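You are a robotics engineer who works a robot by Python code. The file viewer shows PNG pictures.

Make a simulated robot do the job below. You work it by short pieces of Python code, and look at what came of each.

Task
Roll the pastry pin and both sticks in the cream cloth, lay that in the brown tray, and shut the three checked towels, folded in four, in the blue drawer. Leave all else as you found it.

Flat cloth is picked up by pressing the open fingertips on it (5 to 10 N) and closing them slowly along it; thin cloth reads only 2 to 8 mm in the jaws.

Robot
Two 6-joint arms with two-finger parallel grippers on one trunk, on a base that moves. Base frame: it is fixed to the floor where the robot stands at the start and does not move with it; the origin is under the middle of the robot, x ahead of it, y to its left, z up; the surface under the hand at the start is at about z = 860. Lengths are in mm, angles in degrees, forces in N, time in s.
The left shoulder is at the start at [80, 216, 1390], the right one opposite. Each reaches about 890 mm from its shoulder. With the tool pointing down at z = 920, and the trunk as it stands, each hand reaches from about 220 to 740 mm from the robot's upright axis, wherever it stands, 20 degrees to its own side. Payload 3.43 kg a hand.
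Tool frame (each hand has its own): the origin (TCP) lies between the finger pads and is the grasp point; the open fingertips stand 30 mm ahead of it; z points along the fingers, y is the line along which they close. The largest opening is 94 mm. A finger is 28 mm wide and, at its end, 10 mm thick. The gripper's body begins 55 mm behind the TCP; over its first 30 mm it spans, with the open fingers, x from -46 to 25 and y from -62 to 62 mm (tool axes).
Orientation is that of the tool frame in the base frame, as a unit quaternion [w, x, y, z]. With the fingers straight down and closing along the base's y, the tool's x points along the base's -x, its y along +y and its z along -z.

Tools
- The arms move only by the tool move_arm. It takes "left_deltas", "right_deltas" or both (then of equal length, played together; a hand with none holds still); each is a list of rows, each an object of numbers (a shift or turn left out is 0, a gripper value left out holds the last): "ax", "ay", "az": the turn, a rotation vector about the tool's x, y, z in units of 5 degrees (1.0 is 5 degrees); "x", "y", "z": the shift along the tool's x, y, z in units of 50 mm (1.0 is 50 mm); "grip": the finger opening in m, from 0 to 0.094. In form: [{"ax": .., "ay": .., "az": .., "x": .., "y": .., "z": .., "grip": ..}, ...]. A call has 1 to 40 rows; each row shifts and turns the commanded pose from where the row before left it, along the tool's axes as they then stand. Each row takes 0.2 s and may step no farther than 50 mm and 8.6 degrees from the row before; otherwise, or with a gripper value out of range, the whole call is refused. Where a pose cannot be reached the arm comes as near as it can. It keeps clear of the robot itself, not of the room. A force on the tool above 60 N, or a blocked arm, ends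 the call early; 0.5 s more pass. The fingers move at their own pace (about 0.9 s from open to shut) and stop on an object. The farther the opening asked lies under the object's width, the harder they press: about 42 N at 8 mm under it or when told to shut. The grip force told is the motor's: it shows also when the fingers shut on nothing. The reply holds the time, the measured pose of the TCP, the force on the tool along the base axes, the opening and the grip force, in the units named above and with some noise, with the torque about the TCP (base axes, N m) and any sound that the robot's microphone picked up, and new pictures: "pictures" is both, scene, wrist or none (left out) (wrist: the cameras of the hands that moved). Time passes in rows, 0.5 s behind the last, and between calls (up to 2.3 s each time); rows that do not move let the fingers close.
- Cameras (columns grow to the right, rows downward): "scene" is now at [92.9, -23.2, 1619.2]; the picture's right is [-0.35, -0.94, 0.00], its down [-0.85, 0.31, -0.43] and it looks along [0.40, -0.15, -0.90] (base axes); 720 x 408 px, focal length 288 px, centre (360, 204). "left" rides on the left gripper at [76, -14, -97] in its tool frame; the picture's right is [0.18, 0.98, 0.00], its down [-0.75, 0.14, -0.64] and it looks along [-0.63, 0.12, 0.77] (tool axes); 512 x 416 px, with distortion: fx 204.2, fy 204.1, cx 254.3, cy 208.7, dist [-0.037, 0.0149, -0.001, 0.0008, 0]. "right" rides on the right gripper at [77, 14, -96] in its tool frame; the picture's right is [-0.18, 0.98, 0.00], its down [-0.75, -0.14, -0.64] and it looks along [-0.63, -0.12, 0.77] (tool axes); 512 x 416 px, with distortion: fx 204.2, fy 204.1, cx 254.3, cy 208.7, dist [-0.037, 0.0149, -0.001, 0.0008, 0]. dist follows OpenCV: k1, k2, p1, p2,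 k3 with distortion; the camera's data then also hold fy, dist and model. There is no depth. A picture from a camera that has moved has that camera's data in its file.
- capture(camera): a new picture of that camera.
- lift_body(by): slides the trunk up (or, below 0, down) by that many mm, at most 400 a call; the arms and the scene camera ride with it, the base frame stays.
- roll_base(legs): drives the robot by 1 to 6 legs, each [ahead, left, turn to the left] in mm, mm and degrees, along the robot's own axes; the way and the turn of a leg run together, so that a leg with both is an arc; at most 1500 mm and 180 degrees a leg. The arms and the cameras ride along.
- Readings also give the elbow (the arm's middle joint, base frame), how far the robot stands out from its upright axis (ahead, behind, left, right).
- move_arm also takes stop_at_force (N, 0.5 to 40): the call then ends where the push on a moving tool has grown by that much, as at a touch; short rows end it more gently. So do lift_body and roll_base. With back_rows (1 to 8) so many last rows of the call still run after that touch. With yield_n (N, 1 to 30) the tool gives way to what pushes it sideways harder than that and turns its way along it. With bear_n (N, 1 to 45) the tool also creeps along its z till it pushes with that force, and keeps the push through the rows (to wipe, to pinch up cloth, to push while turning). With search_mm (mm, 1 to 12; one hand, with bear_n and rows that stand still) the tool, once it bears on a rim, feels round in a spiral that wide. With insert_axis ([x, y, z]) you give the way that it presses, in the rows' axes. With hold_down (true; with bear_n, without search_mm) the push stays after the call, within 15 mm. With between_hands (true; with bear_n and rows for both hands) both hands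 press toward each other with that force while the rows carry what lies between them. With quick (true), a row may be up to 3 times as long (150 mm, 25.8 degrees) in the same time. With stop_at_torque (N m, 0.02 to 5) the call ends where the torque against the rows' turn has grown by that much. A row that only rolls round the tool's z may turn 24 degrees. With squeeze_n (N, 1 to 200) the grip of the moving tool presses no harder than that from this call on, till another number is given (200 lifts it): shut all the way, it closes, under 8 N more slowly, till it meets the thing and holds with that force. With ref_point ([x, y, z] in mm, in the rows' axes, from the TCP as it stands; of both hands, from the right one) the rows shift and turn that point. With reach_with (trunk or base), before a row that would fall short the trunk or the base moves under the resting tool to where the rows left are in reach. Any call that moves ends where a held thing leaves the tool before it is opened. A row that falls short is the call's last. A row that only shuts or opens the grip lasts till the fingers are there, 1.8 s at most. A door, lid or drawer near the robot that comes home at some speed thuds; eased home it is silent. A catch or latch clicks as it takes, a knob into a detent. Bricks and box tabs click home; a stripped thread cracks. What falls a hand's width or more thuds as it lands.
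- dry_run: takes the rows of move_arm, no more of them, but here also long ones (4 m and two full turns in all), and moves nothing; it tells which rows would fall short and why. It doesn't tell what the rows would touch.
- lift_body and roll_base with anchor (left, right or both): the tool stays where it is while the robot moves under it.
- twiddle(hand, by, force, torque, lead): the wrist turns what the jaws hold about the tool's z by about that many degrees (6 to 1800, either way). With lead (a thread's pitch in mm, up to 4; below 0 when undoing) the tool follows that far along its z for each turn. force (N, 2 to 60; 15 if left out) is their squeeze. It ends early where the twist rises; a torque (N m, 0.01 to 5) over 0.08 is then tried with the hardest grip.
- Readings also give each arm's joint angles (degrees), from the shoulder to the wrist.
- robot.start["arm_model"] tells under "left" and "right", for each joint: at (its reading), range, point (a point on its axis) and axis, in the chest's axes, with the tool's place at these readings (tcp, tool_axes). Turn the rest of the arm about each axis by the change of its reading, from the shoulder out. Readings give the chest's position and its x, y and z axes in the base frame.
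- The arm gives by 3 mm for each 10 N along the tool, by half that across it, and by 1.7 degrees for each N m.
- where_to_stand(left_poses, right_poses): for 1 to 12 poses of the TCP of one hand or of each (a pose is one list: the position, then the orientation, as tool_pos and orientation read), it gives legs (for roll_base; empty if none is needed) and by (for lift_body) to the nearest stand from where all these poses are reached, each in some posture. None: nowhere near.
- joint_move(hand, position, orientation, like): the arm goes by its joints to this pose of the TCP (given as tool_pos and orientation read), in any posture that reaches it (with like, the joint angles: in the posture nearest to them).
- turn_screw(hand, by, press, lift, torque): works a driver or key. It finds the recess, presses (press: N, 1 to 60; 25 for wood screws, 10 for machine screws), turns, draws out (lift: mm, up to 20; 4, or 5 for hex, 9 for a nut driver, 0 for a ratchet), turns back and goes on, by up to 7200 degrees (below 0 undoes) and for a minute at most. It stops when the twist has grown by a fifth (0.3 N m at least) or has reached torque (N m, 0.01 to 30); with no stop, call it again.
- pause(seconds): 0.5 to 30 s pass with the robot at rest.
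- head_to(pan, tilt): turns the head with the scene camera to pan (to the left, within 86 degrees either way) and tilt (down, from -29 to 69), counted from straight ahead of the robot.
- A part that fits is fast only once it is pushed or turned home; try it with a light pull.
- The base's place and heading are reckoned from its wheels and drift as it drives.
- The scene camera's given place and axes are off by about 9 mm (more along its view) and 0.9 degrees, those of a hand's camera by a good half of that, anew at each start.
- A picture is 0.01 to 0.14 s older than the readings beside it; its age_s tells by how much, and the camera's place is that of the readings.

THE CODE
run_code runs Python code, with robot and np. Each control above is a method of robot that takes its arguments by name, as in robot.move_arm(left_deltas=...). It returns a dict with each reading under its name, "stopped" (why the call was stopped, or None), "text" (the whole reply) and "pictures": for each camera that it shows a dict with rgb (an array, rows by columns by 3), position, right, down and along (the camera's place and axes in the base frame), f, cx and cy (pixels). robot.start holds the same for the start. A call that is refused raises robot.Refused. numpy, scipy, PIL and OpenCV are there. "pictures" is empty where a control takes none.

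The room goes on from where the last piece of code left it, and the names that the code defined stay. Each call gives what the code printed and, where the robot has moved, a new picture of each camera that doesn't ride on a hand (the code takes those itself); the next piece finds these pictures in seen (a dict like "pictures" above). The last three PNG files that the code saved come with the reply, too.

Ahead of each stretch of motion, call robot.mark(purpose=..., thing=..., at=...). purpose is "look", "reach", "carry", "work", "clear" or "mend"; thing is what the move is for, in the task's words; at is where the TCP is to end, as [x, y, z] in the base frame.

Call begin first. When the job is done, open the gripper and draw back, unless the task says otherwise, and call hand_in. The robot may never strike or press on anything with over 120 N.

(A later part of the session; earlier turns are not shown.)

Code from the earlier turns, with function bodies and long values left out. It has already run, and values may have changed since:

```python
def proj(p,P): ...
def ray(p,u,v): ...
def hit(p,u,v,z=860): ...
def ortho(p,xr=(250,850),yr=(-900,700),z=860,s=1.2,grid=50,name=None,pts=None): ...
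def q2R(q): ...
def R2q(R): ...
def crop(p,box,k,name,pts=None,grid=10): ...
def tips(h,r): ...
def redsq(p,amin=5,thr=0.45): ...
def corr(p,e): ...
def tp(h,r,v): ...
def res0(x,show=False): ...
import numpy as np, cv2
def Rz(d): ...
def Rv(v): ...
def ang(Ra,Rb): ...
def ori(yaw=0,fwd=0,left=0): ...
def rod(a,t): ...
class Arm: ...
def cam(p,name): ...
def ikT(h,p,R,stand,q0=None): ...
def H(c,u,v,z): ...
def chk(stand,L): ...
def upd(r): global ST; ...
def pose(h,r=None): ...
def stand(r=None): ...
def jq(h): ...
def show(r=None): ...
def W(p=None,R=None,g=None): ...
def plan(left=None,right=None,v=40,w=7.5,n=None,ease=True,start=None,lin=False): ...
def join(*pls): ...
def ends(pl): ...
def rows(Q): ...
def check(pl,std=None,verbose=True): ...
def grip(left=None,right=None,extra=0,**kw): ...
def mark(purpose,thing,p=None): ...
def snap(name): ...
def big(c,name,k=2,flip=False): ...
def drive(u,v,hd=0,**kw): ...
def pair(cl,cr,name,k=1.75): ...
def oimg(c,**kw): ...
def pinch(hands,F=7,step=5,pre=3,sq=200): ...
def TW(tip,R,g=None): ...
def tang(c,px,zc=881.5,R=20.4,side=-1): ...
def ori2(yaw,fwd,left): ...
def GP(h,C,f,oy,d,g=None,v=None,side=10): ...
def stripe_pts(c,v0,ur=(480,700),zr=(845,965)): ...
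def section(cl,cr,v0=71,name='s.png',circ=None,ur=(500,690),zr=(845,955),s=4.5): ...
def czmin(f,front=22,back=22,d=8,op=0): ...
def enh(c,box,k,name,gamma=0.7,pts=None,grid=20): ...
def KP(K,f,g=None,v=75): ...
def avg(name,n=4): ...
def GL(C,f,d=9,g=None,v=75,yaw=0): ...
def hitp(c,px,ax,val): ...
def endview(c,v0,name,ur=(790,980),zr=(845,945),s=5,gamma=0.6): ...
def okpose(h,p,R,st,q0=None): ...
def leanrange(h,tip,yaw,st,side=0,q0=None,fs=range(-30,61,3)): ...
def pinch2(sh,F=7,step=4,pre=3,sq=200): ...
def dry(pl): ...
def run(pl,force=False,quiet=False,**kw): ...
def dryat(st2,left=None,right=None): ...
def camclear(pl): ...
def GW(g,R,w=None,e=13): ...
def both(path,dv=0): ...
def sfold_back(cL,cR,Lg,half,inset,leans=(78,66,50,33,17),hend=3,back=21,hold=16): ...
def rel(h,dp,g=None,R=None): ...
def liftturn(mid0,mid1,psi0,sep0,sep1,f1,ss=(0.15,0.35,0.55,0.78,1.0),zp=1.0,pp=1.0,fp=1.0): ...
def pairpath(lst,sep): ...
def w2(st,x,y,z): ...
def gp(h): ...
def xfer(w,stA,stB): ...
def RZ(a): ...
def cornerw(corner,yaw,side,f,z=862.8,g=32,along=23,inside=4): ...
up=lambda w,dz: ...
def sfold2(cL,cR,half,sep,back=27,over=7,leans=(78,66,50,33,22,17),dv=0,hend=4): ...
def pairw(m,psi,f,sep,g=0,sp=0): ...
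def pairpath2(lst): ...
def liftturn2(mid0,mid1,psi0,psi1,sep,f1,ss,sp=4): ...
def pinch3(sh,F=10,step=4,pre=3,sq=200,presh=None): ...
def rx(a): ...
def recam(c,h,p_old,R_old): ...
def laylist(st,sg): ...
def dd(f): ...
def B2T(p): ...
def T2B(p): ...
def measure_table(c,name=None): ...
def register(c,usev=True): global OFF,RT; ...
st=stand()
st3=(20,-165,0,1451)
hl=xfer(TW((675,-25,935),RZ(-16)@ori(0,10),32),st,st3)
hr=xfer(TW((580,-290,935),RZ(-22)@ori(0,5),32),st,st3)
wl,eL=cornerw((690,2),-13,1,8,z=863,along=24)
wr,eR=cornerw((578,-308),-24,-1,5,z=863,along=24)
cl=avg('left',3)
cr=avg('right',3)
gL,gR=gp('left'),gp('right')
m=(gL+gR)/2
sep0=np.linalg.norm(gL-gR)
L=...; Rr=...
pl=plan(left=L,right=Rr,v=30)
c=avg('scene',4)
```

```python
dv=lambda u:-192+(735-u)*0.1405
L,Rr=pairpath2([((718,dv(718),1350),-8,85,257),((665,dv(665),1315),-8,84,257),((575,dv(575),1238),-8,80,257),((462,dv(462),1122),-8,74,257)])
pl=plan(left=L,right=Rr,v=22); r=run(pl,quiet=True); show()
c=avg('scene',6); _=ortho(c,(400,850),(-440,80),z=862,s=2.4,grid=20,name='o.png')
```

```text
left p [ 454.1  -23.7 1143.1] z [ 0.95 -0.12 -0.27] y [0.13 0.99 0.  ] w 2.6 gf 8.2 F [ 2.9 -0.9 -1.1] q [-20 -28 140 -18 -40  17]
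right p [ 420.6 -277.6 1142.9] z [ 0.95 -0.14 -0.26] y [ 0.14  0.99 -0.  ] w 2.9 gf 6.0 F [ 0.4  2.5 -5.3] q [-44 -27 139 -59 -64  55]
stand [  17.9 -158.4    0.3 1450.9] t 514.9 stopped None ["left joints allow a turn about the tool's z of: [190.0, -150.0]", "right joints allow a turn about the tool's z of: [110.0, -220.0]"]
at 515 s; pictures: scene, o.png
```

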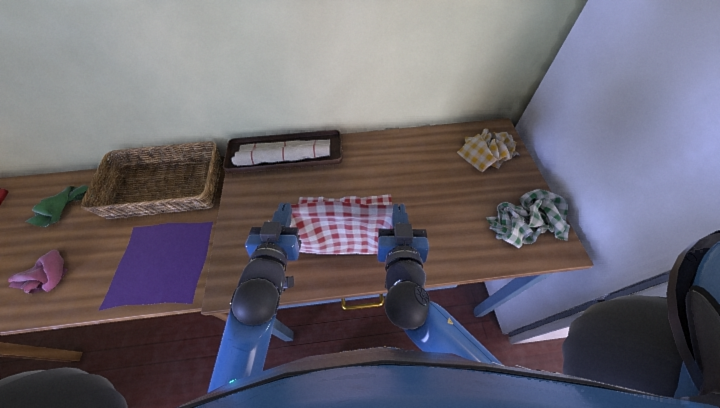

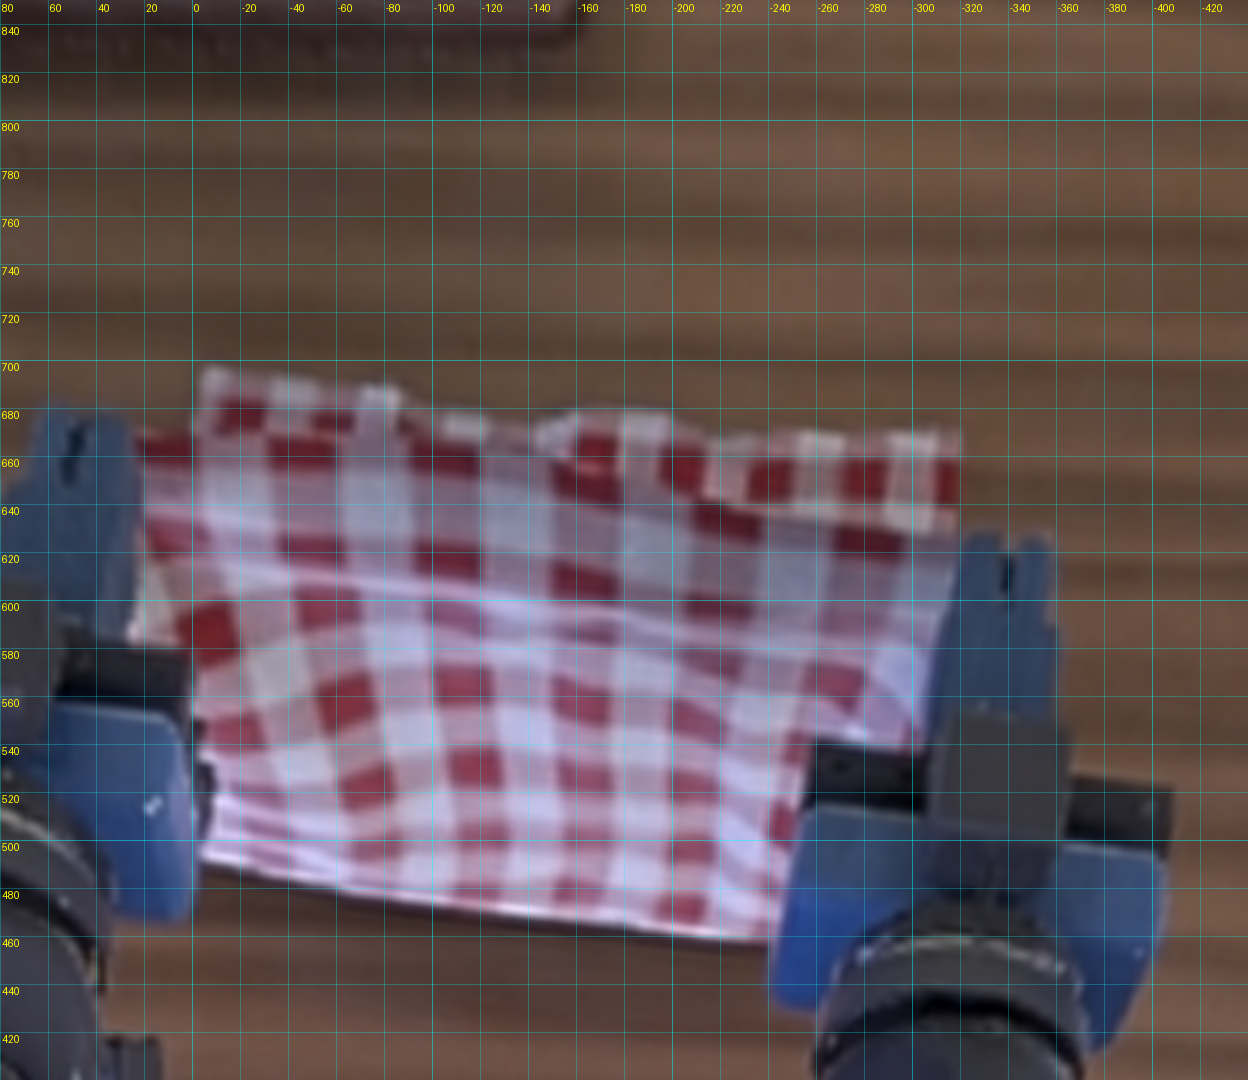

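```python
lst,e2,d2=sfold2((698,-5),(671,-321),248,257,dv=-2,back=23,over=5,leans=(74,64,50,33,22,17))
L,Rr=pairpath2(lst[1:])
pl=plan(left=L,right=Rr,v=20); r=run(pl,quiet=True); show()
e3=np.array([e2[0],e2[1],0]); d3=np.array([d2[0],d2[1],0])
pl=plan(left=[rel('left',d3*1+[0,0,-2],0),rel('left',d3*2+e3*13+[0,0,-2],36),rel('left',d3*2+e3*13+[0,0,-1],36)],
        right=[rel('right',d3*1+[0,0,-2],0),rel('right',d3*2-e3*13+[0,0,-2],36),rel('right',d3*2-e3*13+[0,0,-1],36)],n=6)
r=run(pl,quiet=True)
mark('clear','red checked towel',(670,-165,945))
pl=plan(left=[rel('left',(0,0,50),36)],right=[rel('right',(0,0,50),36)],v=20); r=run(pl,quiet=True); show()
cl=avg('left',3); cr=avg('right',3)
_=ortho(cl,(590,730),(-110,30),z=862,s=5,grid=20,name='o1.png')
_=ortho(cr,(570,710),(-360,-220),z=862,s=5,grid=20,name='o2.png')
c=avg('scene',6); _=ortho(c,(400,850),(-440,80),z=862,s=2.4,grid=20,name='o.png')
```

```text
left p [676.1 -35.  896.5] z [ 0.29 -0.03 -0.96] y [ 0.09  1.   -0.01] w 2.6 gf 9.0 F [-0.8 -4.3  0.3] q [-10  30  55  -1 -69   5]
right p [ 652.4 -292.3  895.6] z [ 0.29 -0.02 -0.96] y [0.09 1.   0.01] w 2.9 gf 6.2 F [-0.3  7.1  0.6] q [-10  25  64  -4 -72  16]
stand [  18.2 -158.2    0.3 1450.9] t 521.1 stopped None ["left joints allow a turn about the tool's z of: [170.0, -160.0]", "right joints allow a turn about the tool's z of: [150.0, -180.0]"]
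left p [679.3 -19.9 944.6] z [ 0.29 -0.02 -0.96] y [ 0.08  1.   -0.  ] w 36.5 gf 0.1 F [-0.1 -0.6 -1.5] q [ -8  29  66  -1 -78   3]
right p [ 652.8 -307.6  944.1] z [ 0.29 -0.03 -0.96] y [0.09 1.   0.  ] w 36.0 gf 0.1 F [ 1.2  0.9 -3.5] q [ -8  24  74  -4 -82  14]
stand [  18.4 -158.3    0.3 1450.9] t 524.8 stopped None ["left joints allow a turn about the tool's z of: [170.0, -170.0]", "right joints allow a turn about the tool's z of: [150.0, -180.0]"]
at 525 s; pictures: scene, o1.png, o2.png, o.png
```

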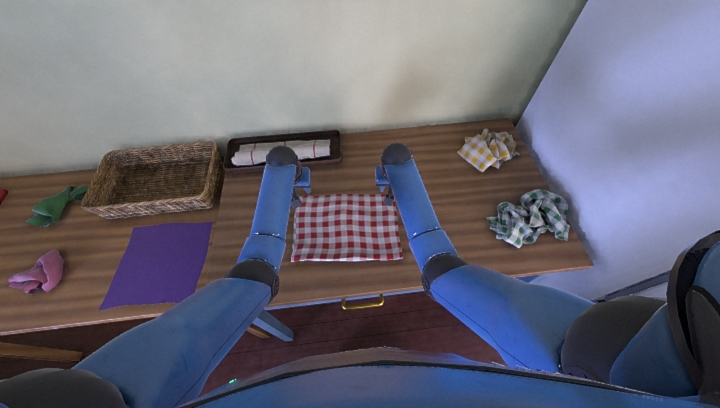

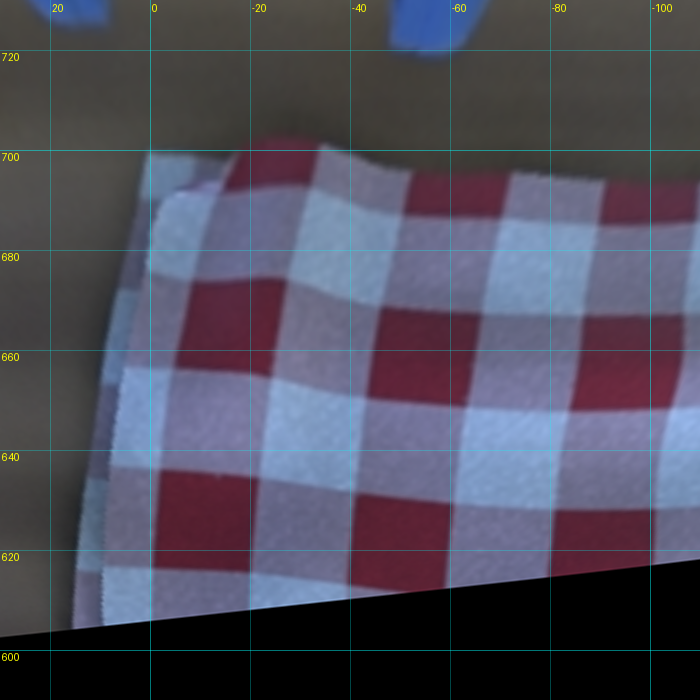

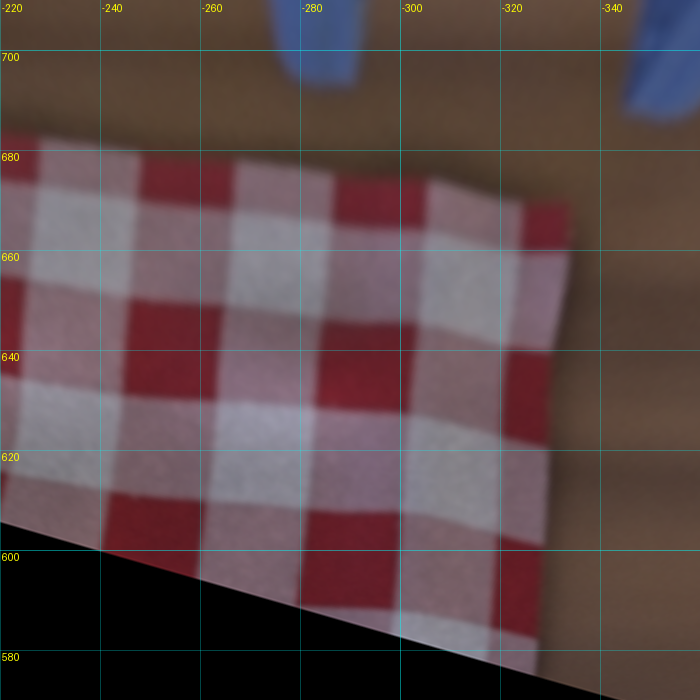

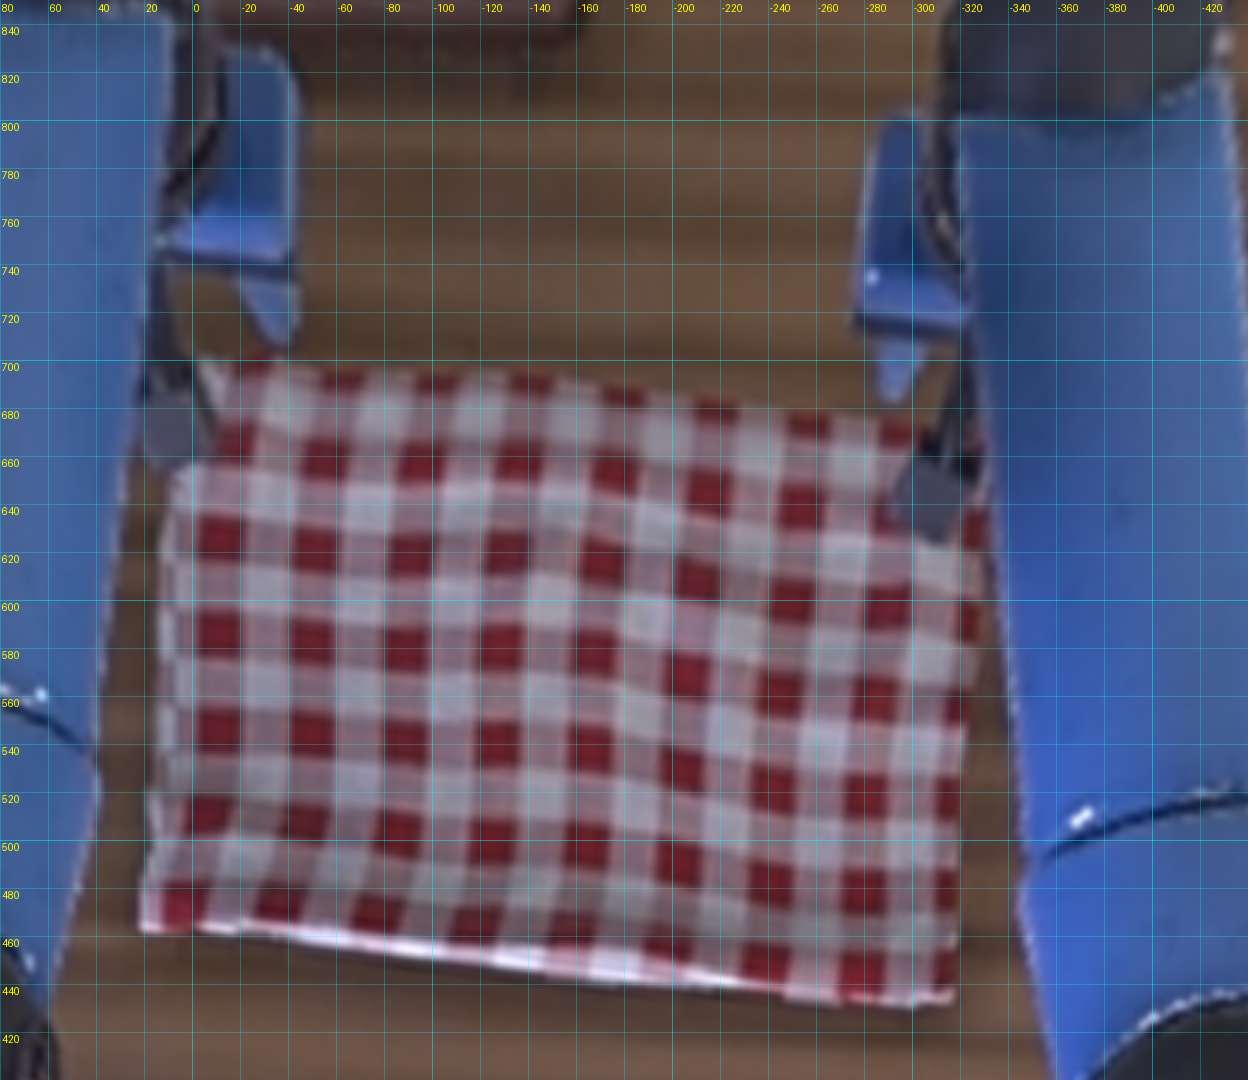

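```python
st=stand(); st2=(120,-105,0,1451)
mark('reach','red checked towel',(570,0,892))
Rn=ori(85.5,0); Rf=ori(84,0)
print(dryat(st2,right=[TW((665,-8,925),Rf),TW((650,-4,860),Rf)],left=[TW((501,4,925),Rn),TW((501,4,861),Rn)]))
pl=plan(right=[xfer(TW((665,-8,925),Rf,46),st,st2)],left=[xfer(TW((501,4,925),Rn,44),st,st2)]); r=run(pl,quiet=True)
drive(*st2[:3])
cr=avg('right',3); cl=avg('left',3)
_=ortho(cr,(600,740),(-90,50),z=863,s=5,grid=20,name='o1.png')
_=ortho(cl,(420,560),(-70,70),z=863,s=5,grid=20,name='o2.png')
```

```text
every row is in reach
left p [497.2   5.2 956.2] z [ 0.    0.01 -1.  ] y [-1.    0.08 -0.  ] w 42.5 gf 0.2 F [ 1.4 -1.7 -1.4] q [ -20   -4  114    0 -110  105]
right p [660.7  -7.5 955.3] z [ 0. -0. -1.] y [-0.99  0.1  -0.  ] w 45.1 gf 0.1 F [ 1.9  2.8 -1.6] q [-34  36  58   0 -93 -50]
stand [ 115.1 -105.     0.1 1450.9] t 530.4 stopped None []
at 530 s; pictures: scene, o1.png, o2.png
```

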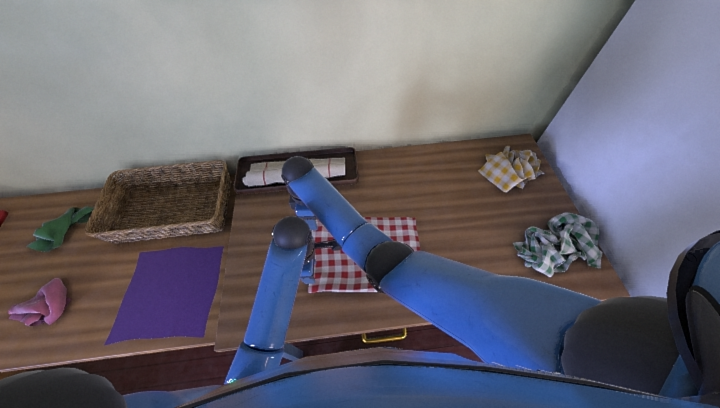

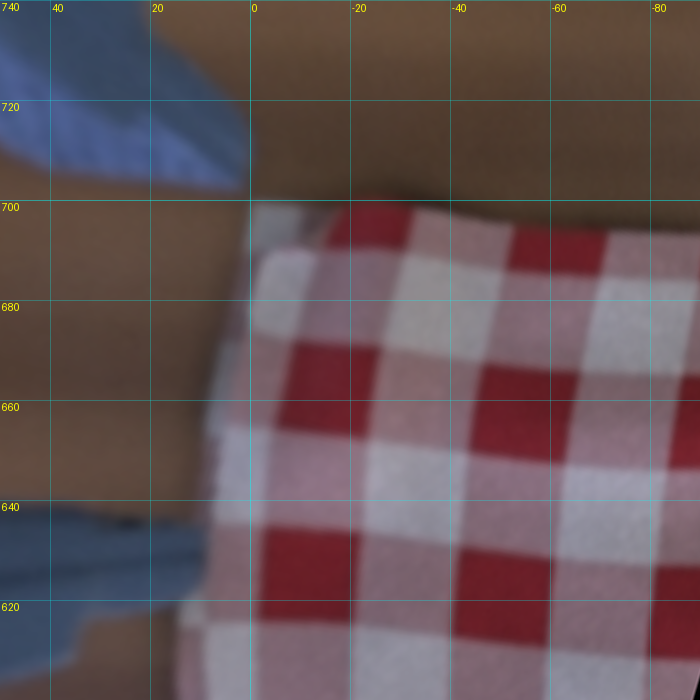

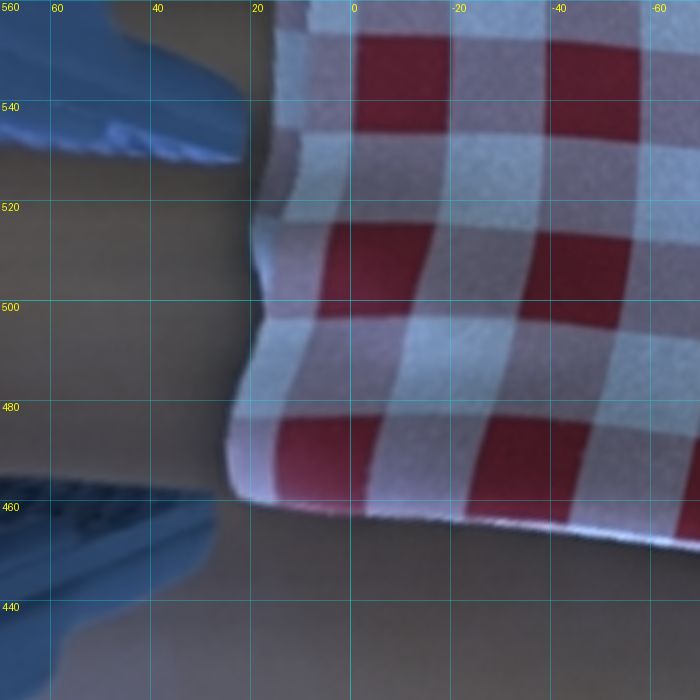

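```python
pl=plan(left=[TW((504,1.5,864.5),Rn,45)],v=18); r=run(pl,quiet=True); print(pose('left')[0].round(1),pose('left')[1][:,1].round(4))
r=pinch3({'left':(0,0,0)},F=10)
cr=avg('right',3); cl=avg('left',3); pair(cl,cr,'p.png')
_=ortho(cr,(580,720),(-80,60),z=862,s=5,grid=20,name='o1.png')
_=ortho(cl,(420,560),(-70,70),z=863,s=5,grid=20,name='o2.png')
```

```text
[505.9   2.6 893.3] [-0.9967  0.0809  0.0015]
left p [506.    1.3 892.3] z [ 0. -0. -1.] y [-1.    0.08 -0.  ] w 6.5 gf 20.0 F [-2.1 -1.2 10. ] q [-20  -5 103   0 -98 105]
right p [662.   -7.2 954.4] z [ 0. -0. -1.] y [-0.99  0.1  -0.  ] w 45.1 gf 0.1 F [ 1.3  2.5 -0.1] q [-34  36  58   0 -93 -50]
stand [ 117.1 -104.6    0.1 1450.9] t 542.3 stopped None ["left joints allow a turn about the tool's z of: [270.0, -60.0]"]
at 542 s; pictures: scene, p.png, o1.png, o2.png
```

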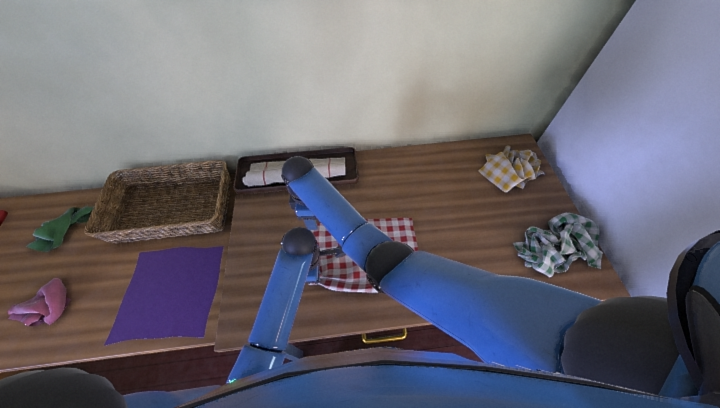

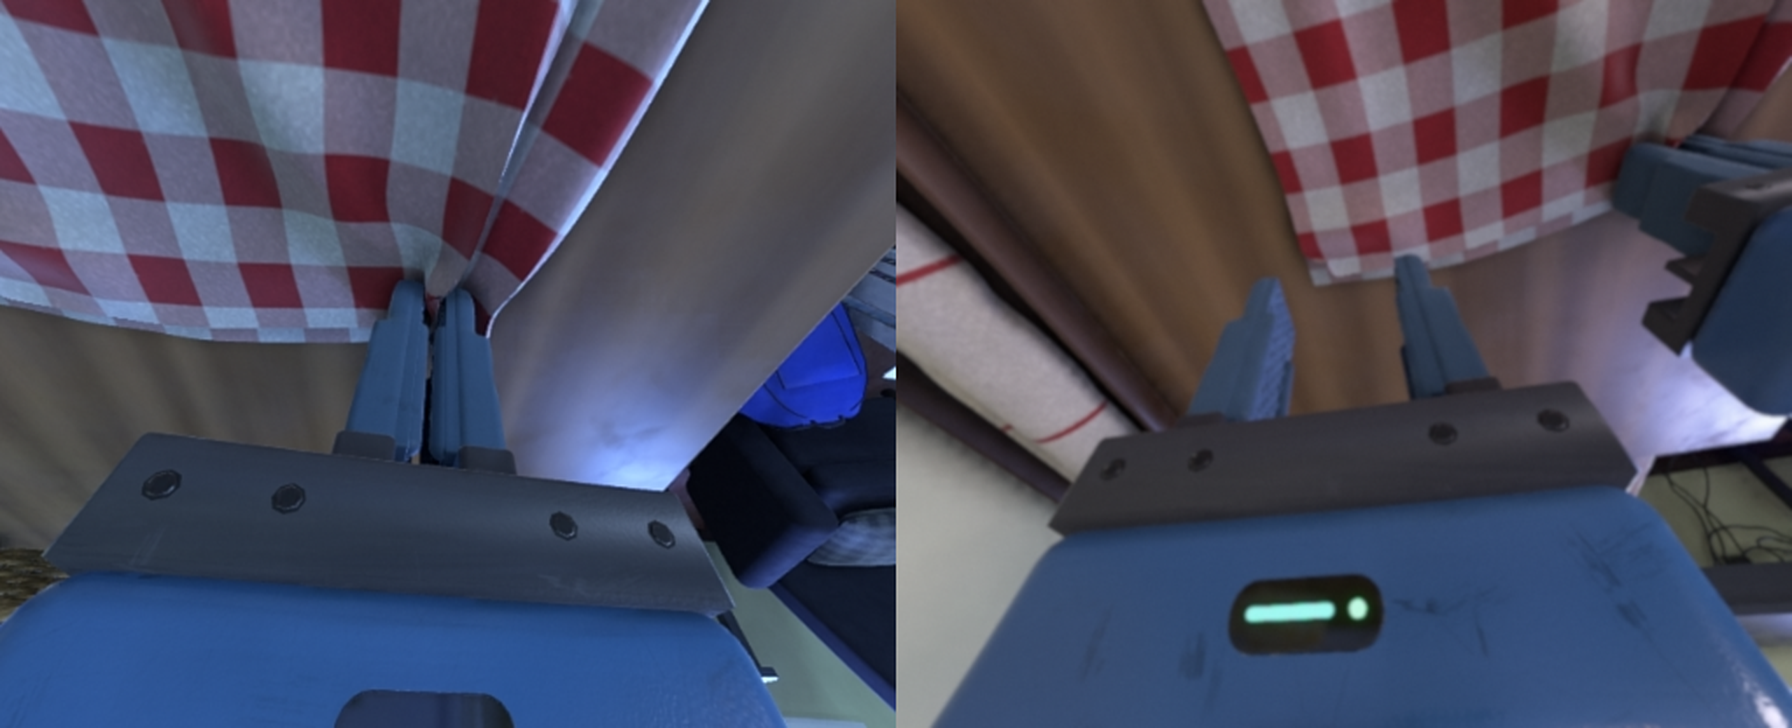

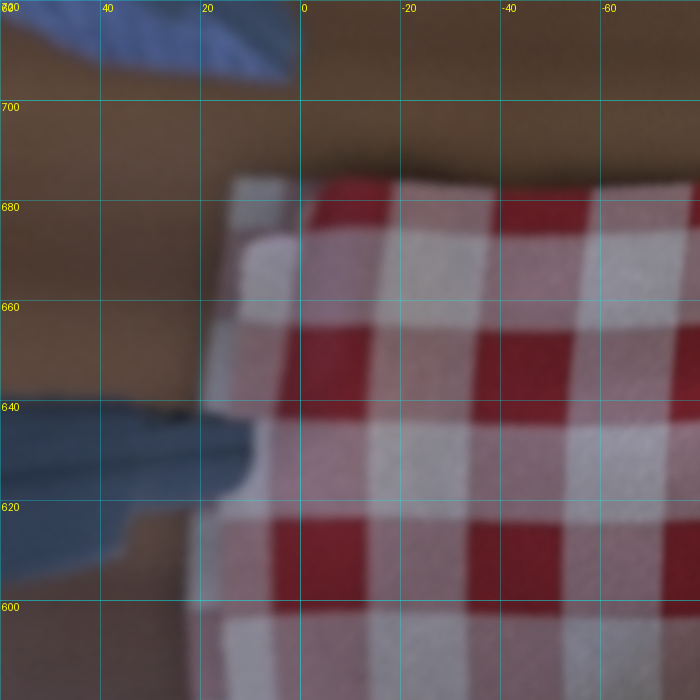

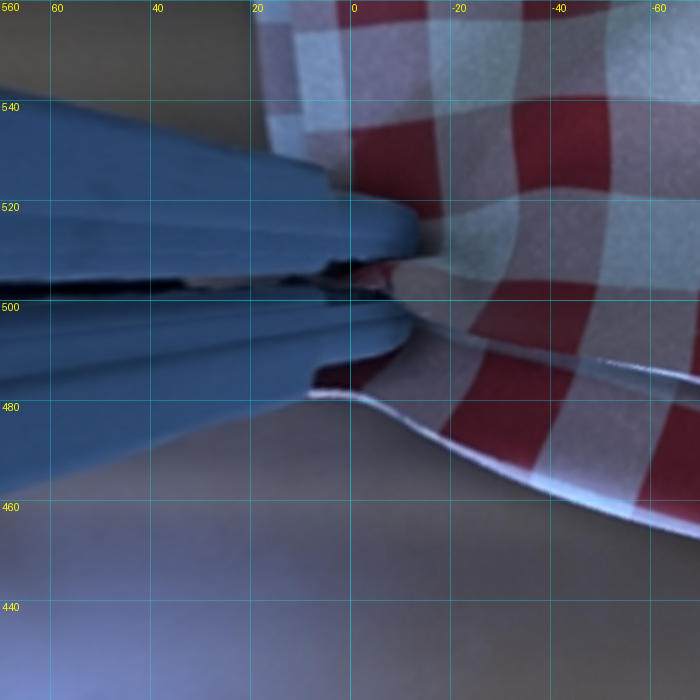

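```python
pL,RL=pose('left')[:2]; gl=gp('left'); RLs=RL@rx(16); print(RLs[:,2])
Rf=ori(85,0)
print(dryat(stand(),left=[GW(gl+[0,0,3],RLs)]*2,right=[TW((646,0,863),Rf),TW((625,2,862),Rf)]))
pl=plan(right=[TW((650,-2,890),Rf,47),TW((646,0,865),Rf,47)],left=[GW(gl+[1,0,4],RLs,0),GW(gl+[1,0,4.5],RLs,0)],n=9)
r=run(pl,quiet=True); show(); print(pose('right')[1][:,1].round(4))
cr=avg('right',3)
_=ortho(cr,(580,720),(-80,60),z=862,s=5,grid=20,name='o1.png')
```

```text
[ 0.27594653 -0.02379728 -0.96087835]
every row is in reach
left p [498.6   2.  894.4] z [ 0.27 -0.02 -0.96] y [-0.96  0.07 -0.27] w 2.9 gf 41.9 F [0.  1.  7.9] q [-23 -14 111  -5 -82 109]
right p [645.9   0.6 895.2] z [ 0. -0. -1.] y [-1.    0.09 -0.  ] w 45.1 gf 0.0 F [ 0.7  1.4 -1.1] q [-36  36  47   0 -83 -49]
stand [ 117.2 -104.1    0.1 1450.9] t 544.7 stopped None ["left joints allow a turn about the tool's z of: [280.0, -60.0]", "right joints allow a turn about the tool's z of: [220.0, -120.0]"]
[-0.9962  0.0866 -0.0013]
at 545 s; pictures: scene, o1.png
```

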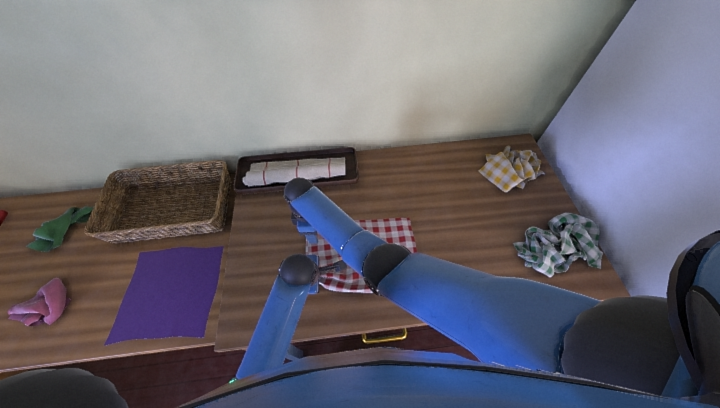

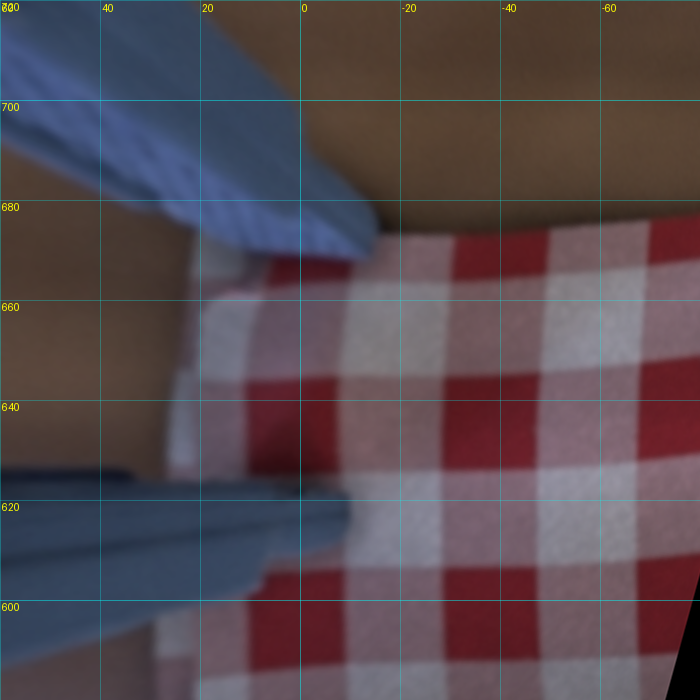

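```python
print(dryat(stand(),left=[W(*pose('left')[:2])]*2,right=[TW((634,7,863),Rf),TW((615,8,862),Rf)]))
pl=plan(right=[TW((642,3,871),Rf,47),TW((634,7,869),Rf,47),TW((634,7,864),Rf,47)],n=6)
r=run(pl,quiet=True); print(pose('right')[0].round(1),pose('right')[1][:,1].round(4))
cr=avg('right',3)
_=ortho(cr,(580,720),(-80,60),z=862,s=5,grid=20,name='o1.png')
```

```text
every row is in reach
[634.1   6.7 894. ] [-0.9962  0.0866 -0.0029]
at 546 s; pictures: scene, o1.png
```

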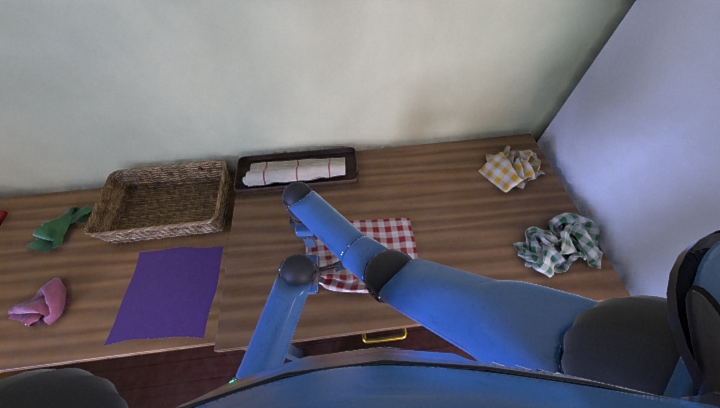

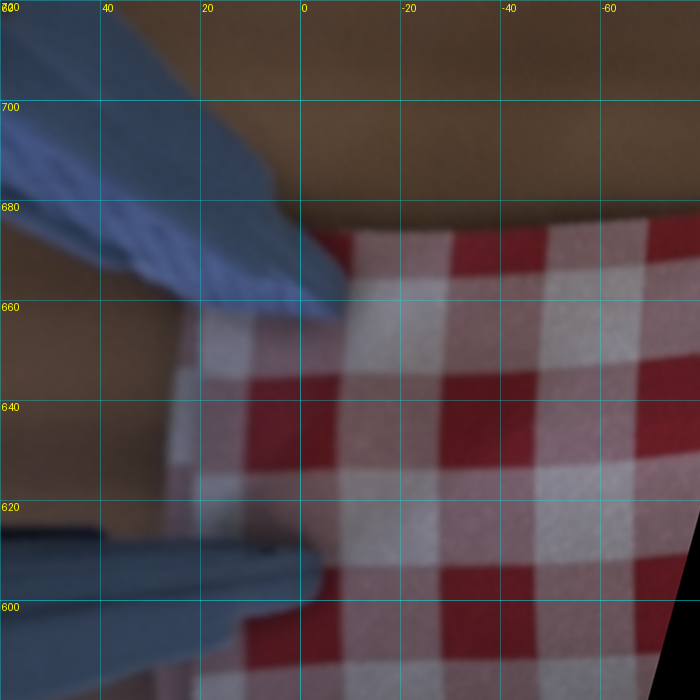

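```python
e=np.array([np.cos(np.radians(-5)),np.sin(np.radians(-5)),0])
r=pinch3({'right':-16*e},F=11)
cr=avg('right',3); cl=avg('left',3); pair(cl,cr,'p.png')
_=ortho(cr,(560,700),(-70,70),z=862,s=5,grid=20,name='o1.png')
```

```text
left p [498.9   1.8 894.5] z [ 0.27 -0.02 -0.96] y [-0.96  0.07 -0.27] w 2.9 gf 42.2 F [0.5 0.3 6.8] q [-23 -14 111  -5 -82 109]
right p [620.8   9.1 892.6] z [ 0.01  0.01 -1.  ] y [-1.    0.09 -0.01] w 4.3 gf 42.1 F [ 4.4 -0.6 11.6] q [-38  32  54   0 -84 -47]
stand [ 116.6 -104.8    0.1 1450.9] t 549.3 stopped None ["right joints allow a turn about the tool's z of: [220.0, -120.0]"]
at 549 s; pictures: scene, p.png, o1.png
```

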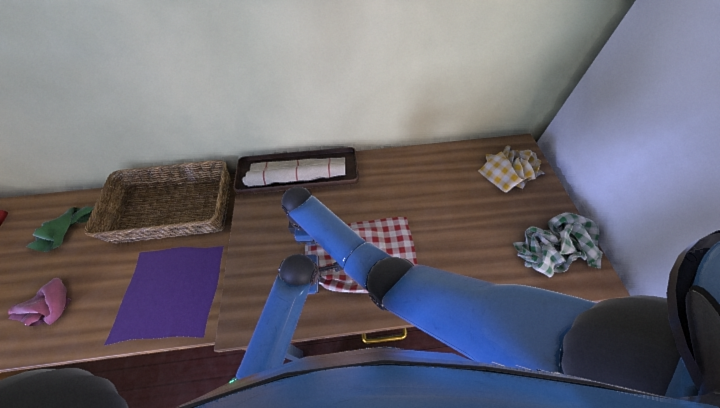

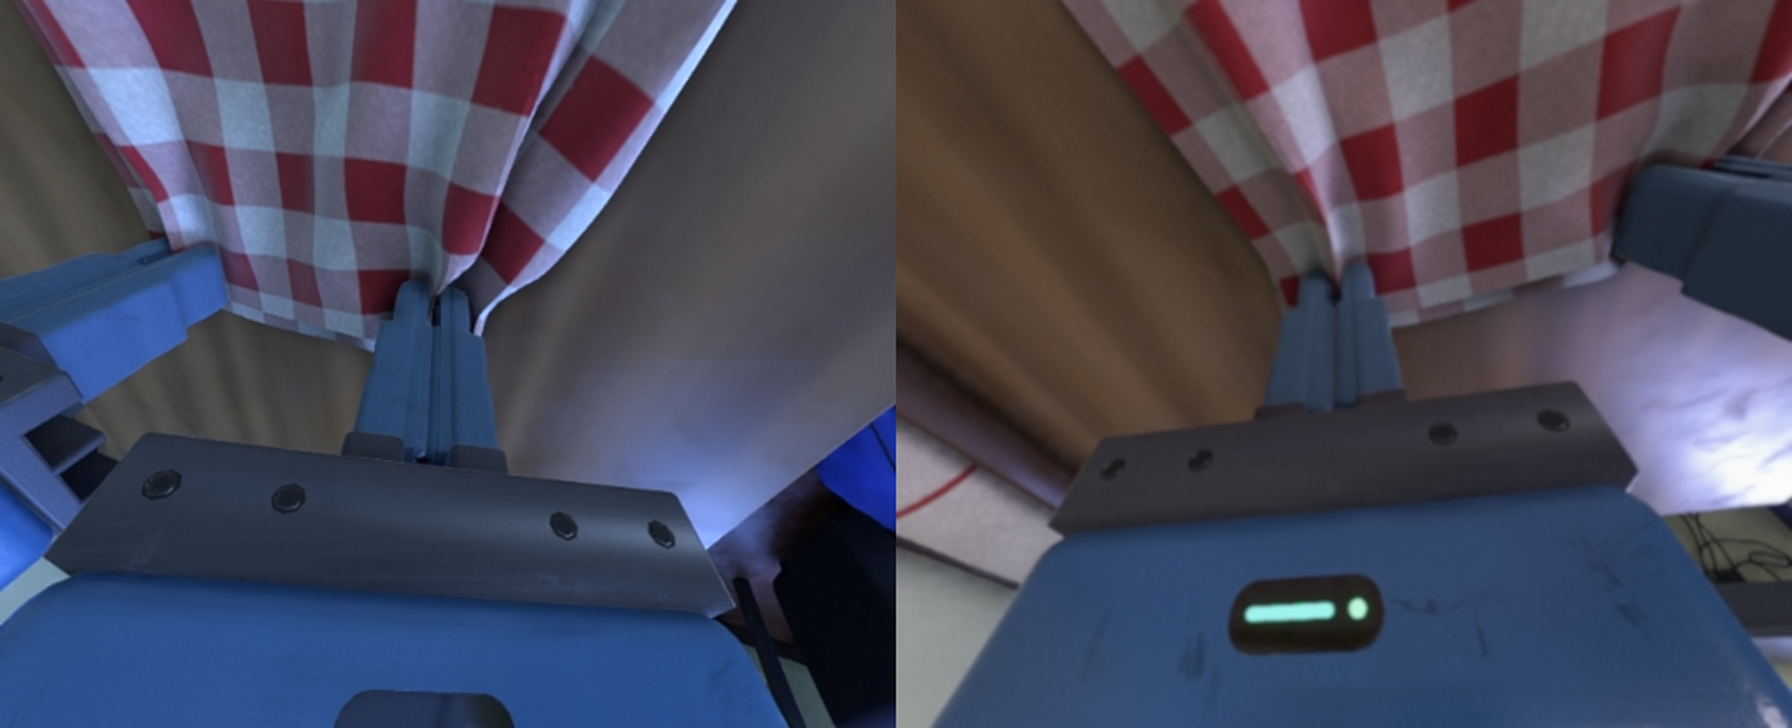

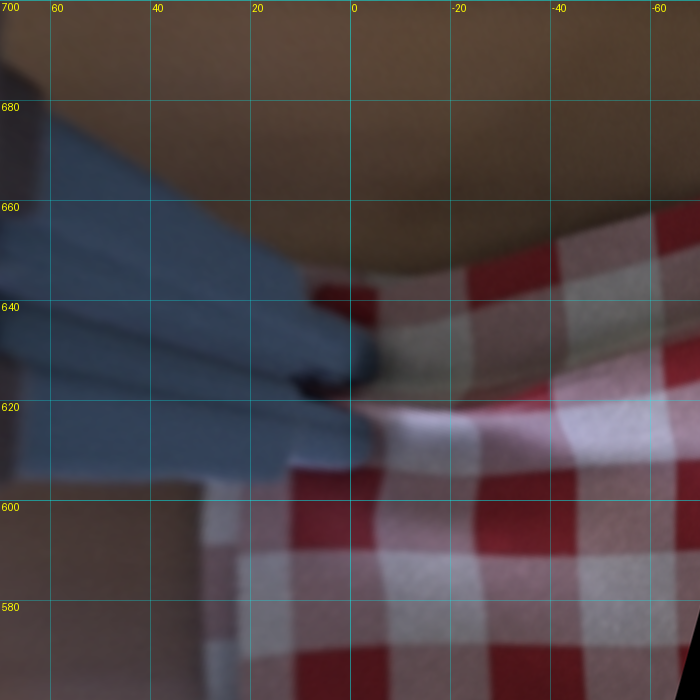

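```python
mark('work','red checked towel',(665,-105,1234))
st=stand(); gL,gR=gp('left'),gp('right'); m=(gL+gR)/2; m[2]=864; sep=np.linalg.norm((gL-gR)[:2]); psi=90+np.degrees(np.arctan2(gR[1]-gL[1],gR[0]-gL[0])); print(m,sep,psi)
def pairw2(m,psi,f,sep,spL,spR,g=0):
    Z=RZ(psi); e=Z@[0,1,0]; R=Z@ori(0,f); m=np.array(m,float)
    return GW(m+e*sep/2,R@rx(spL),g),GW(m-e*sep/2,R@rx(-spR),g)
w=[pairw2(m+[0,-12,14],psi-1,4,sep,16,4),pairw2(m+[2,-42,30],psi-3,10,sep,16,8)]
pl=plan(left=[x[0] for x in w],right=[x[1] for x in w],v=14); r=run(pl,quiet=True); show()
cr=avg('right',3); cl=avg('left',3); pair(cl,cr,'p.png')
```

```text
[563.02068222  -7.78270617 864.        ] 114.14420192975068 94.10432240463908
left p [499.5 -42.9 922.7] z [ 0.27  0.17 -0.95] y [-0.96  0.03 -0.27] w 2.9 gf 41.6 F [-0.8  0.3  0.3] q [-38  -7 109 -18 -95 125]
right p [624.6 -41.9 919.7] z [-0.15  0.17 -0.97] y [-0.99 -0.05  0.15] w 4.1 gf 41.6 F [ 0.5  2.9 -0.8] q [-28  28  64  13 -95 -63]
stand [ 118.3 -104.3    0.1 1450.9] t 551.0 stopped None ["left joints allow a turn about the tool's z of: [290.0, -40.0]", "right joints allow a turn about the tool's z of: [230.0, -110.0]"]
at 551 s; pictures: scene, p.png
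```

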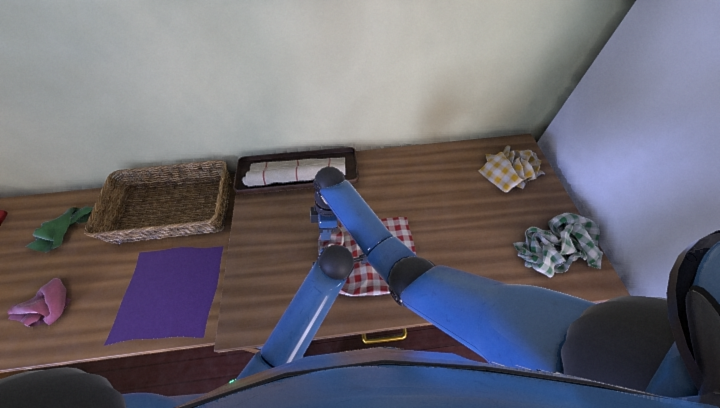

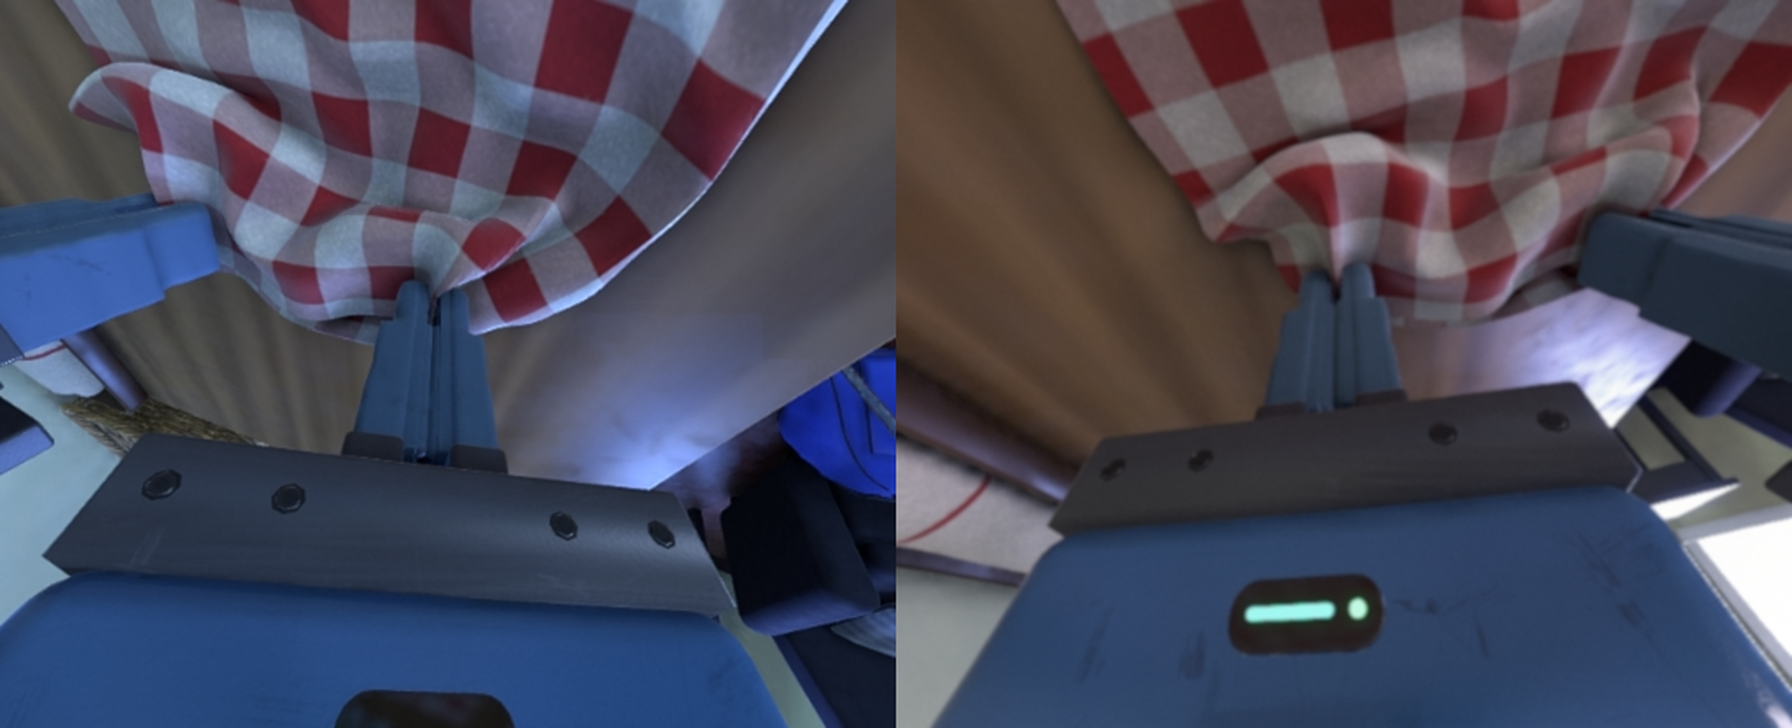

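```python
gL,gR=gp('left'),gp('right'); m=(gL+gR)/2; m1=np.array(w2(st,575,0,1215))
w=[]
for s,spl,spr in ((0.15,15,11),(0.32,14,13),(0.52,13,13),(0.76,13,13),(1,13,13)):
    w.append(pairw2(m+(m1-m)*s,91*(1-max(0,s-0.05)/0.95),10+68*s,117,spl,spr))
pl=plan(left=[x[0] for x in w],right=[x[1] for x in w],v=22); r=run(pl,quiet=True); show()
c=avg('scene',10); enh(c,(260,100,430,250),6,'e1.png')
cr=avg('right',3); cl=avg('left',3); pair(cl,cr,'p.png')
```

```text
left p [ 665.7  -38.1 1232.9] z [ 0.95 -0.23 -0.2 ] y [ 0.22  0.97 -0.05] w 2.6 gf 42.3 F [ 0.2 -1.4 -1.9] q [-21  -1 133  -9 -55   9]
right p [ 665.2 -168.3 1233.6] z [ 0.95  0.22 -0.2 ] y [-0.22  0.97  0.05] w 3.8 gf 42.4 F [-1.1 -1.3 -7.5] q [-21  -1 133 -10 -55  10]
stand [ 118.3 -104.1    0.1 1450.9] t 555.2 stopped None ["left joints allow a turn about the tool's z of: [180.0, -160.0]", "right joints allow a turn about the tool's z of: [160.0, -180.0]"]
at 556 s; pictures: scene, e1.png, p.png
```

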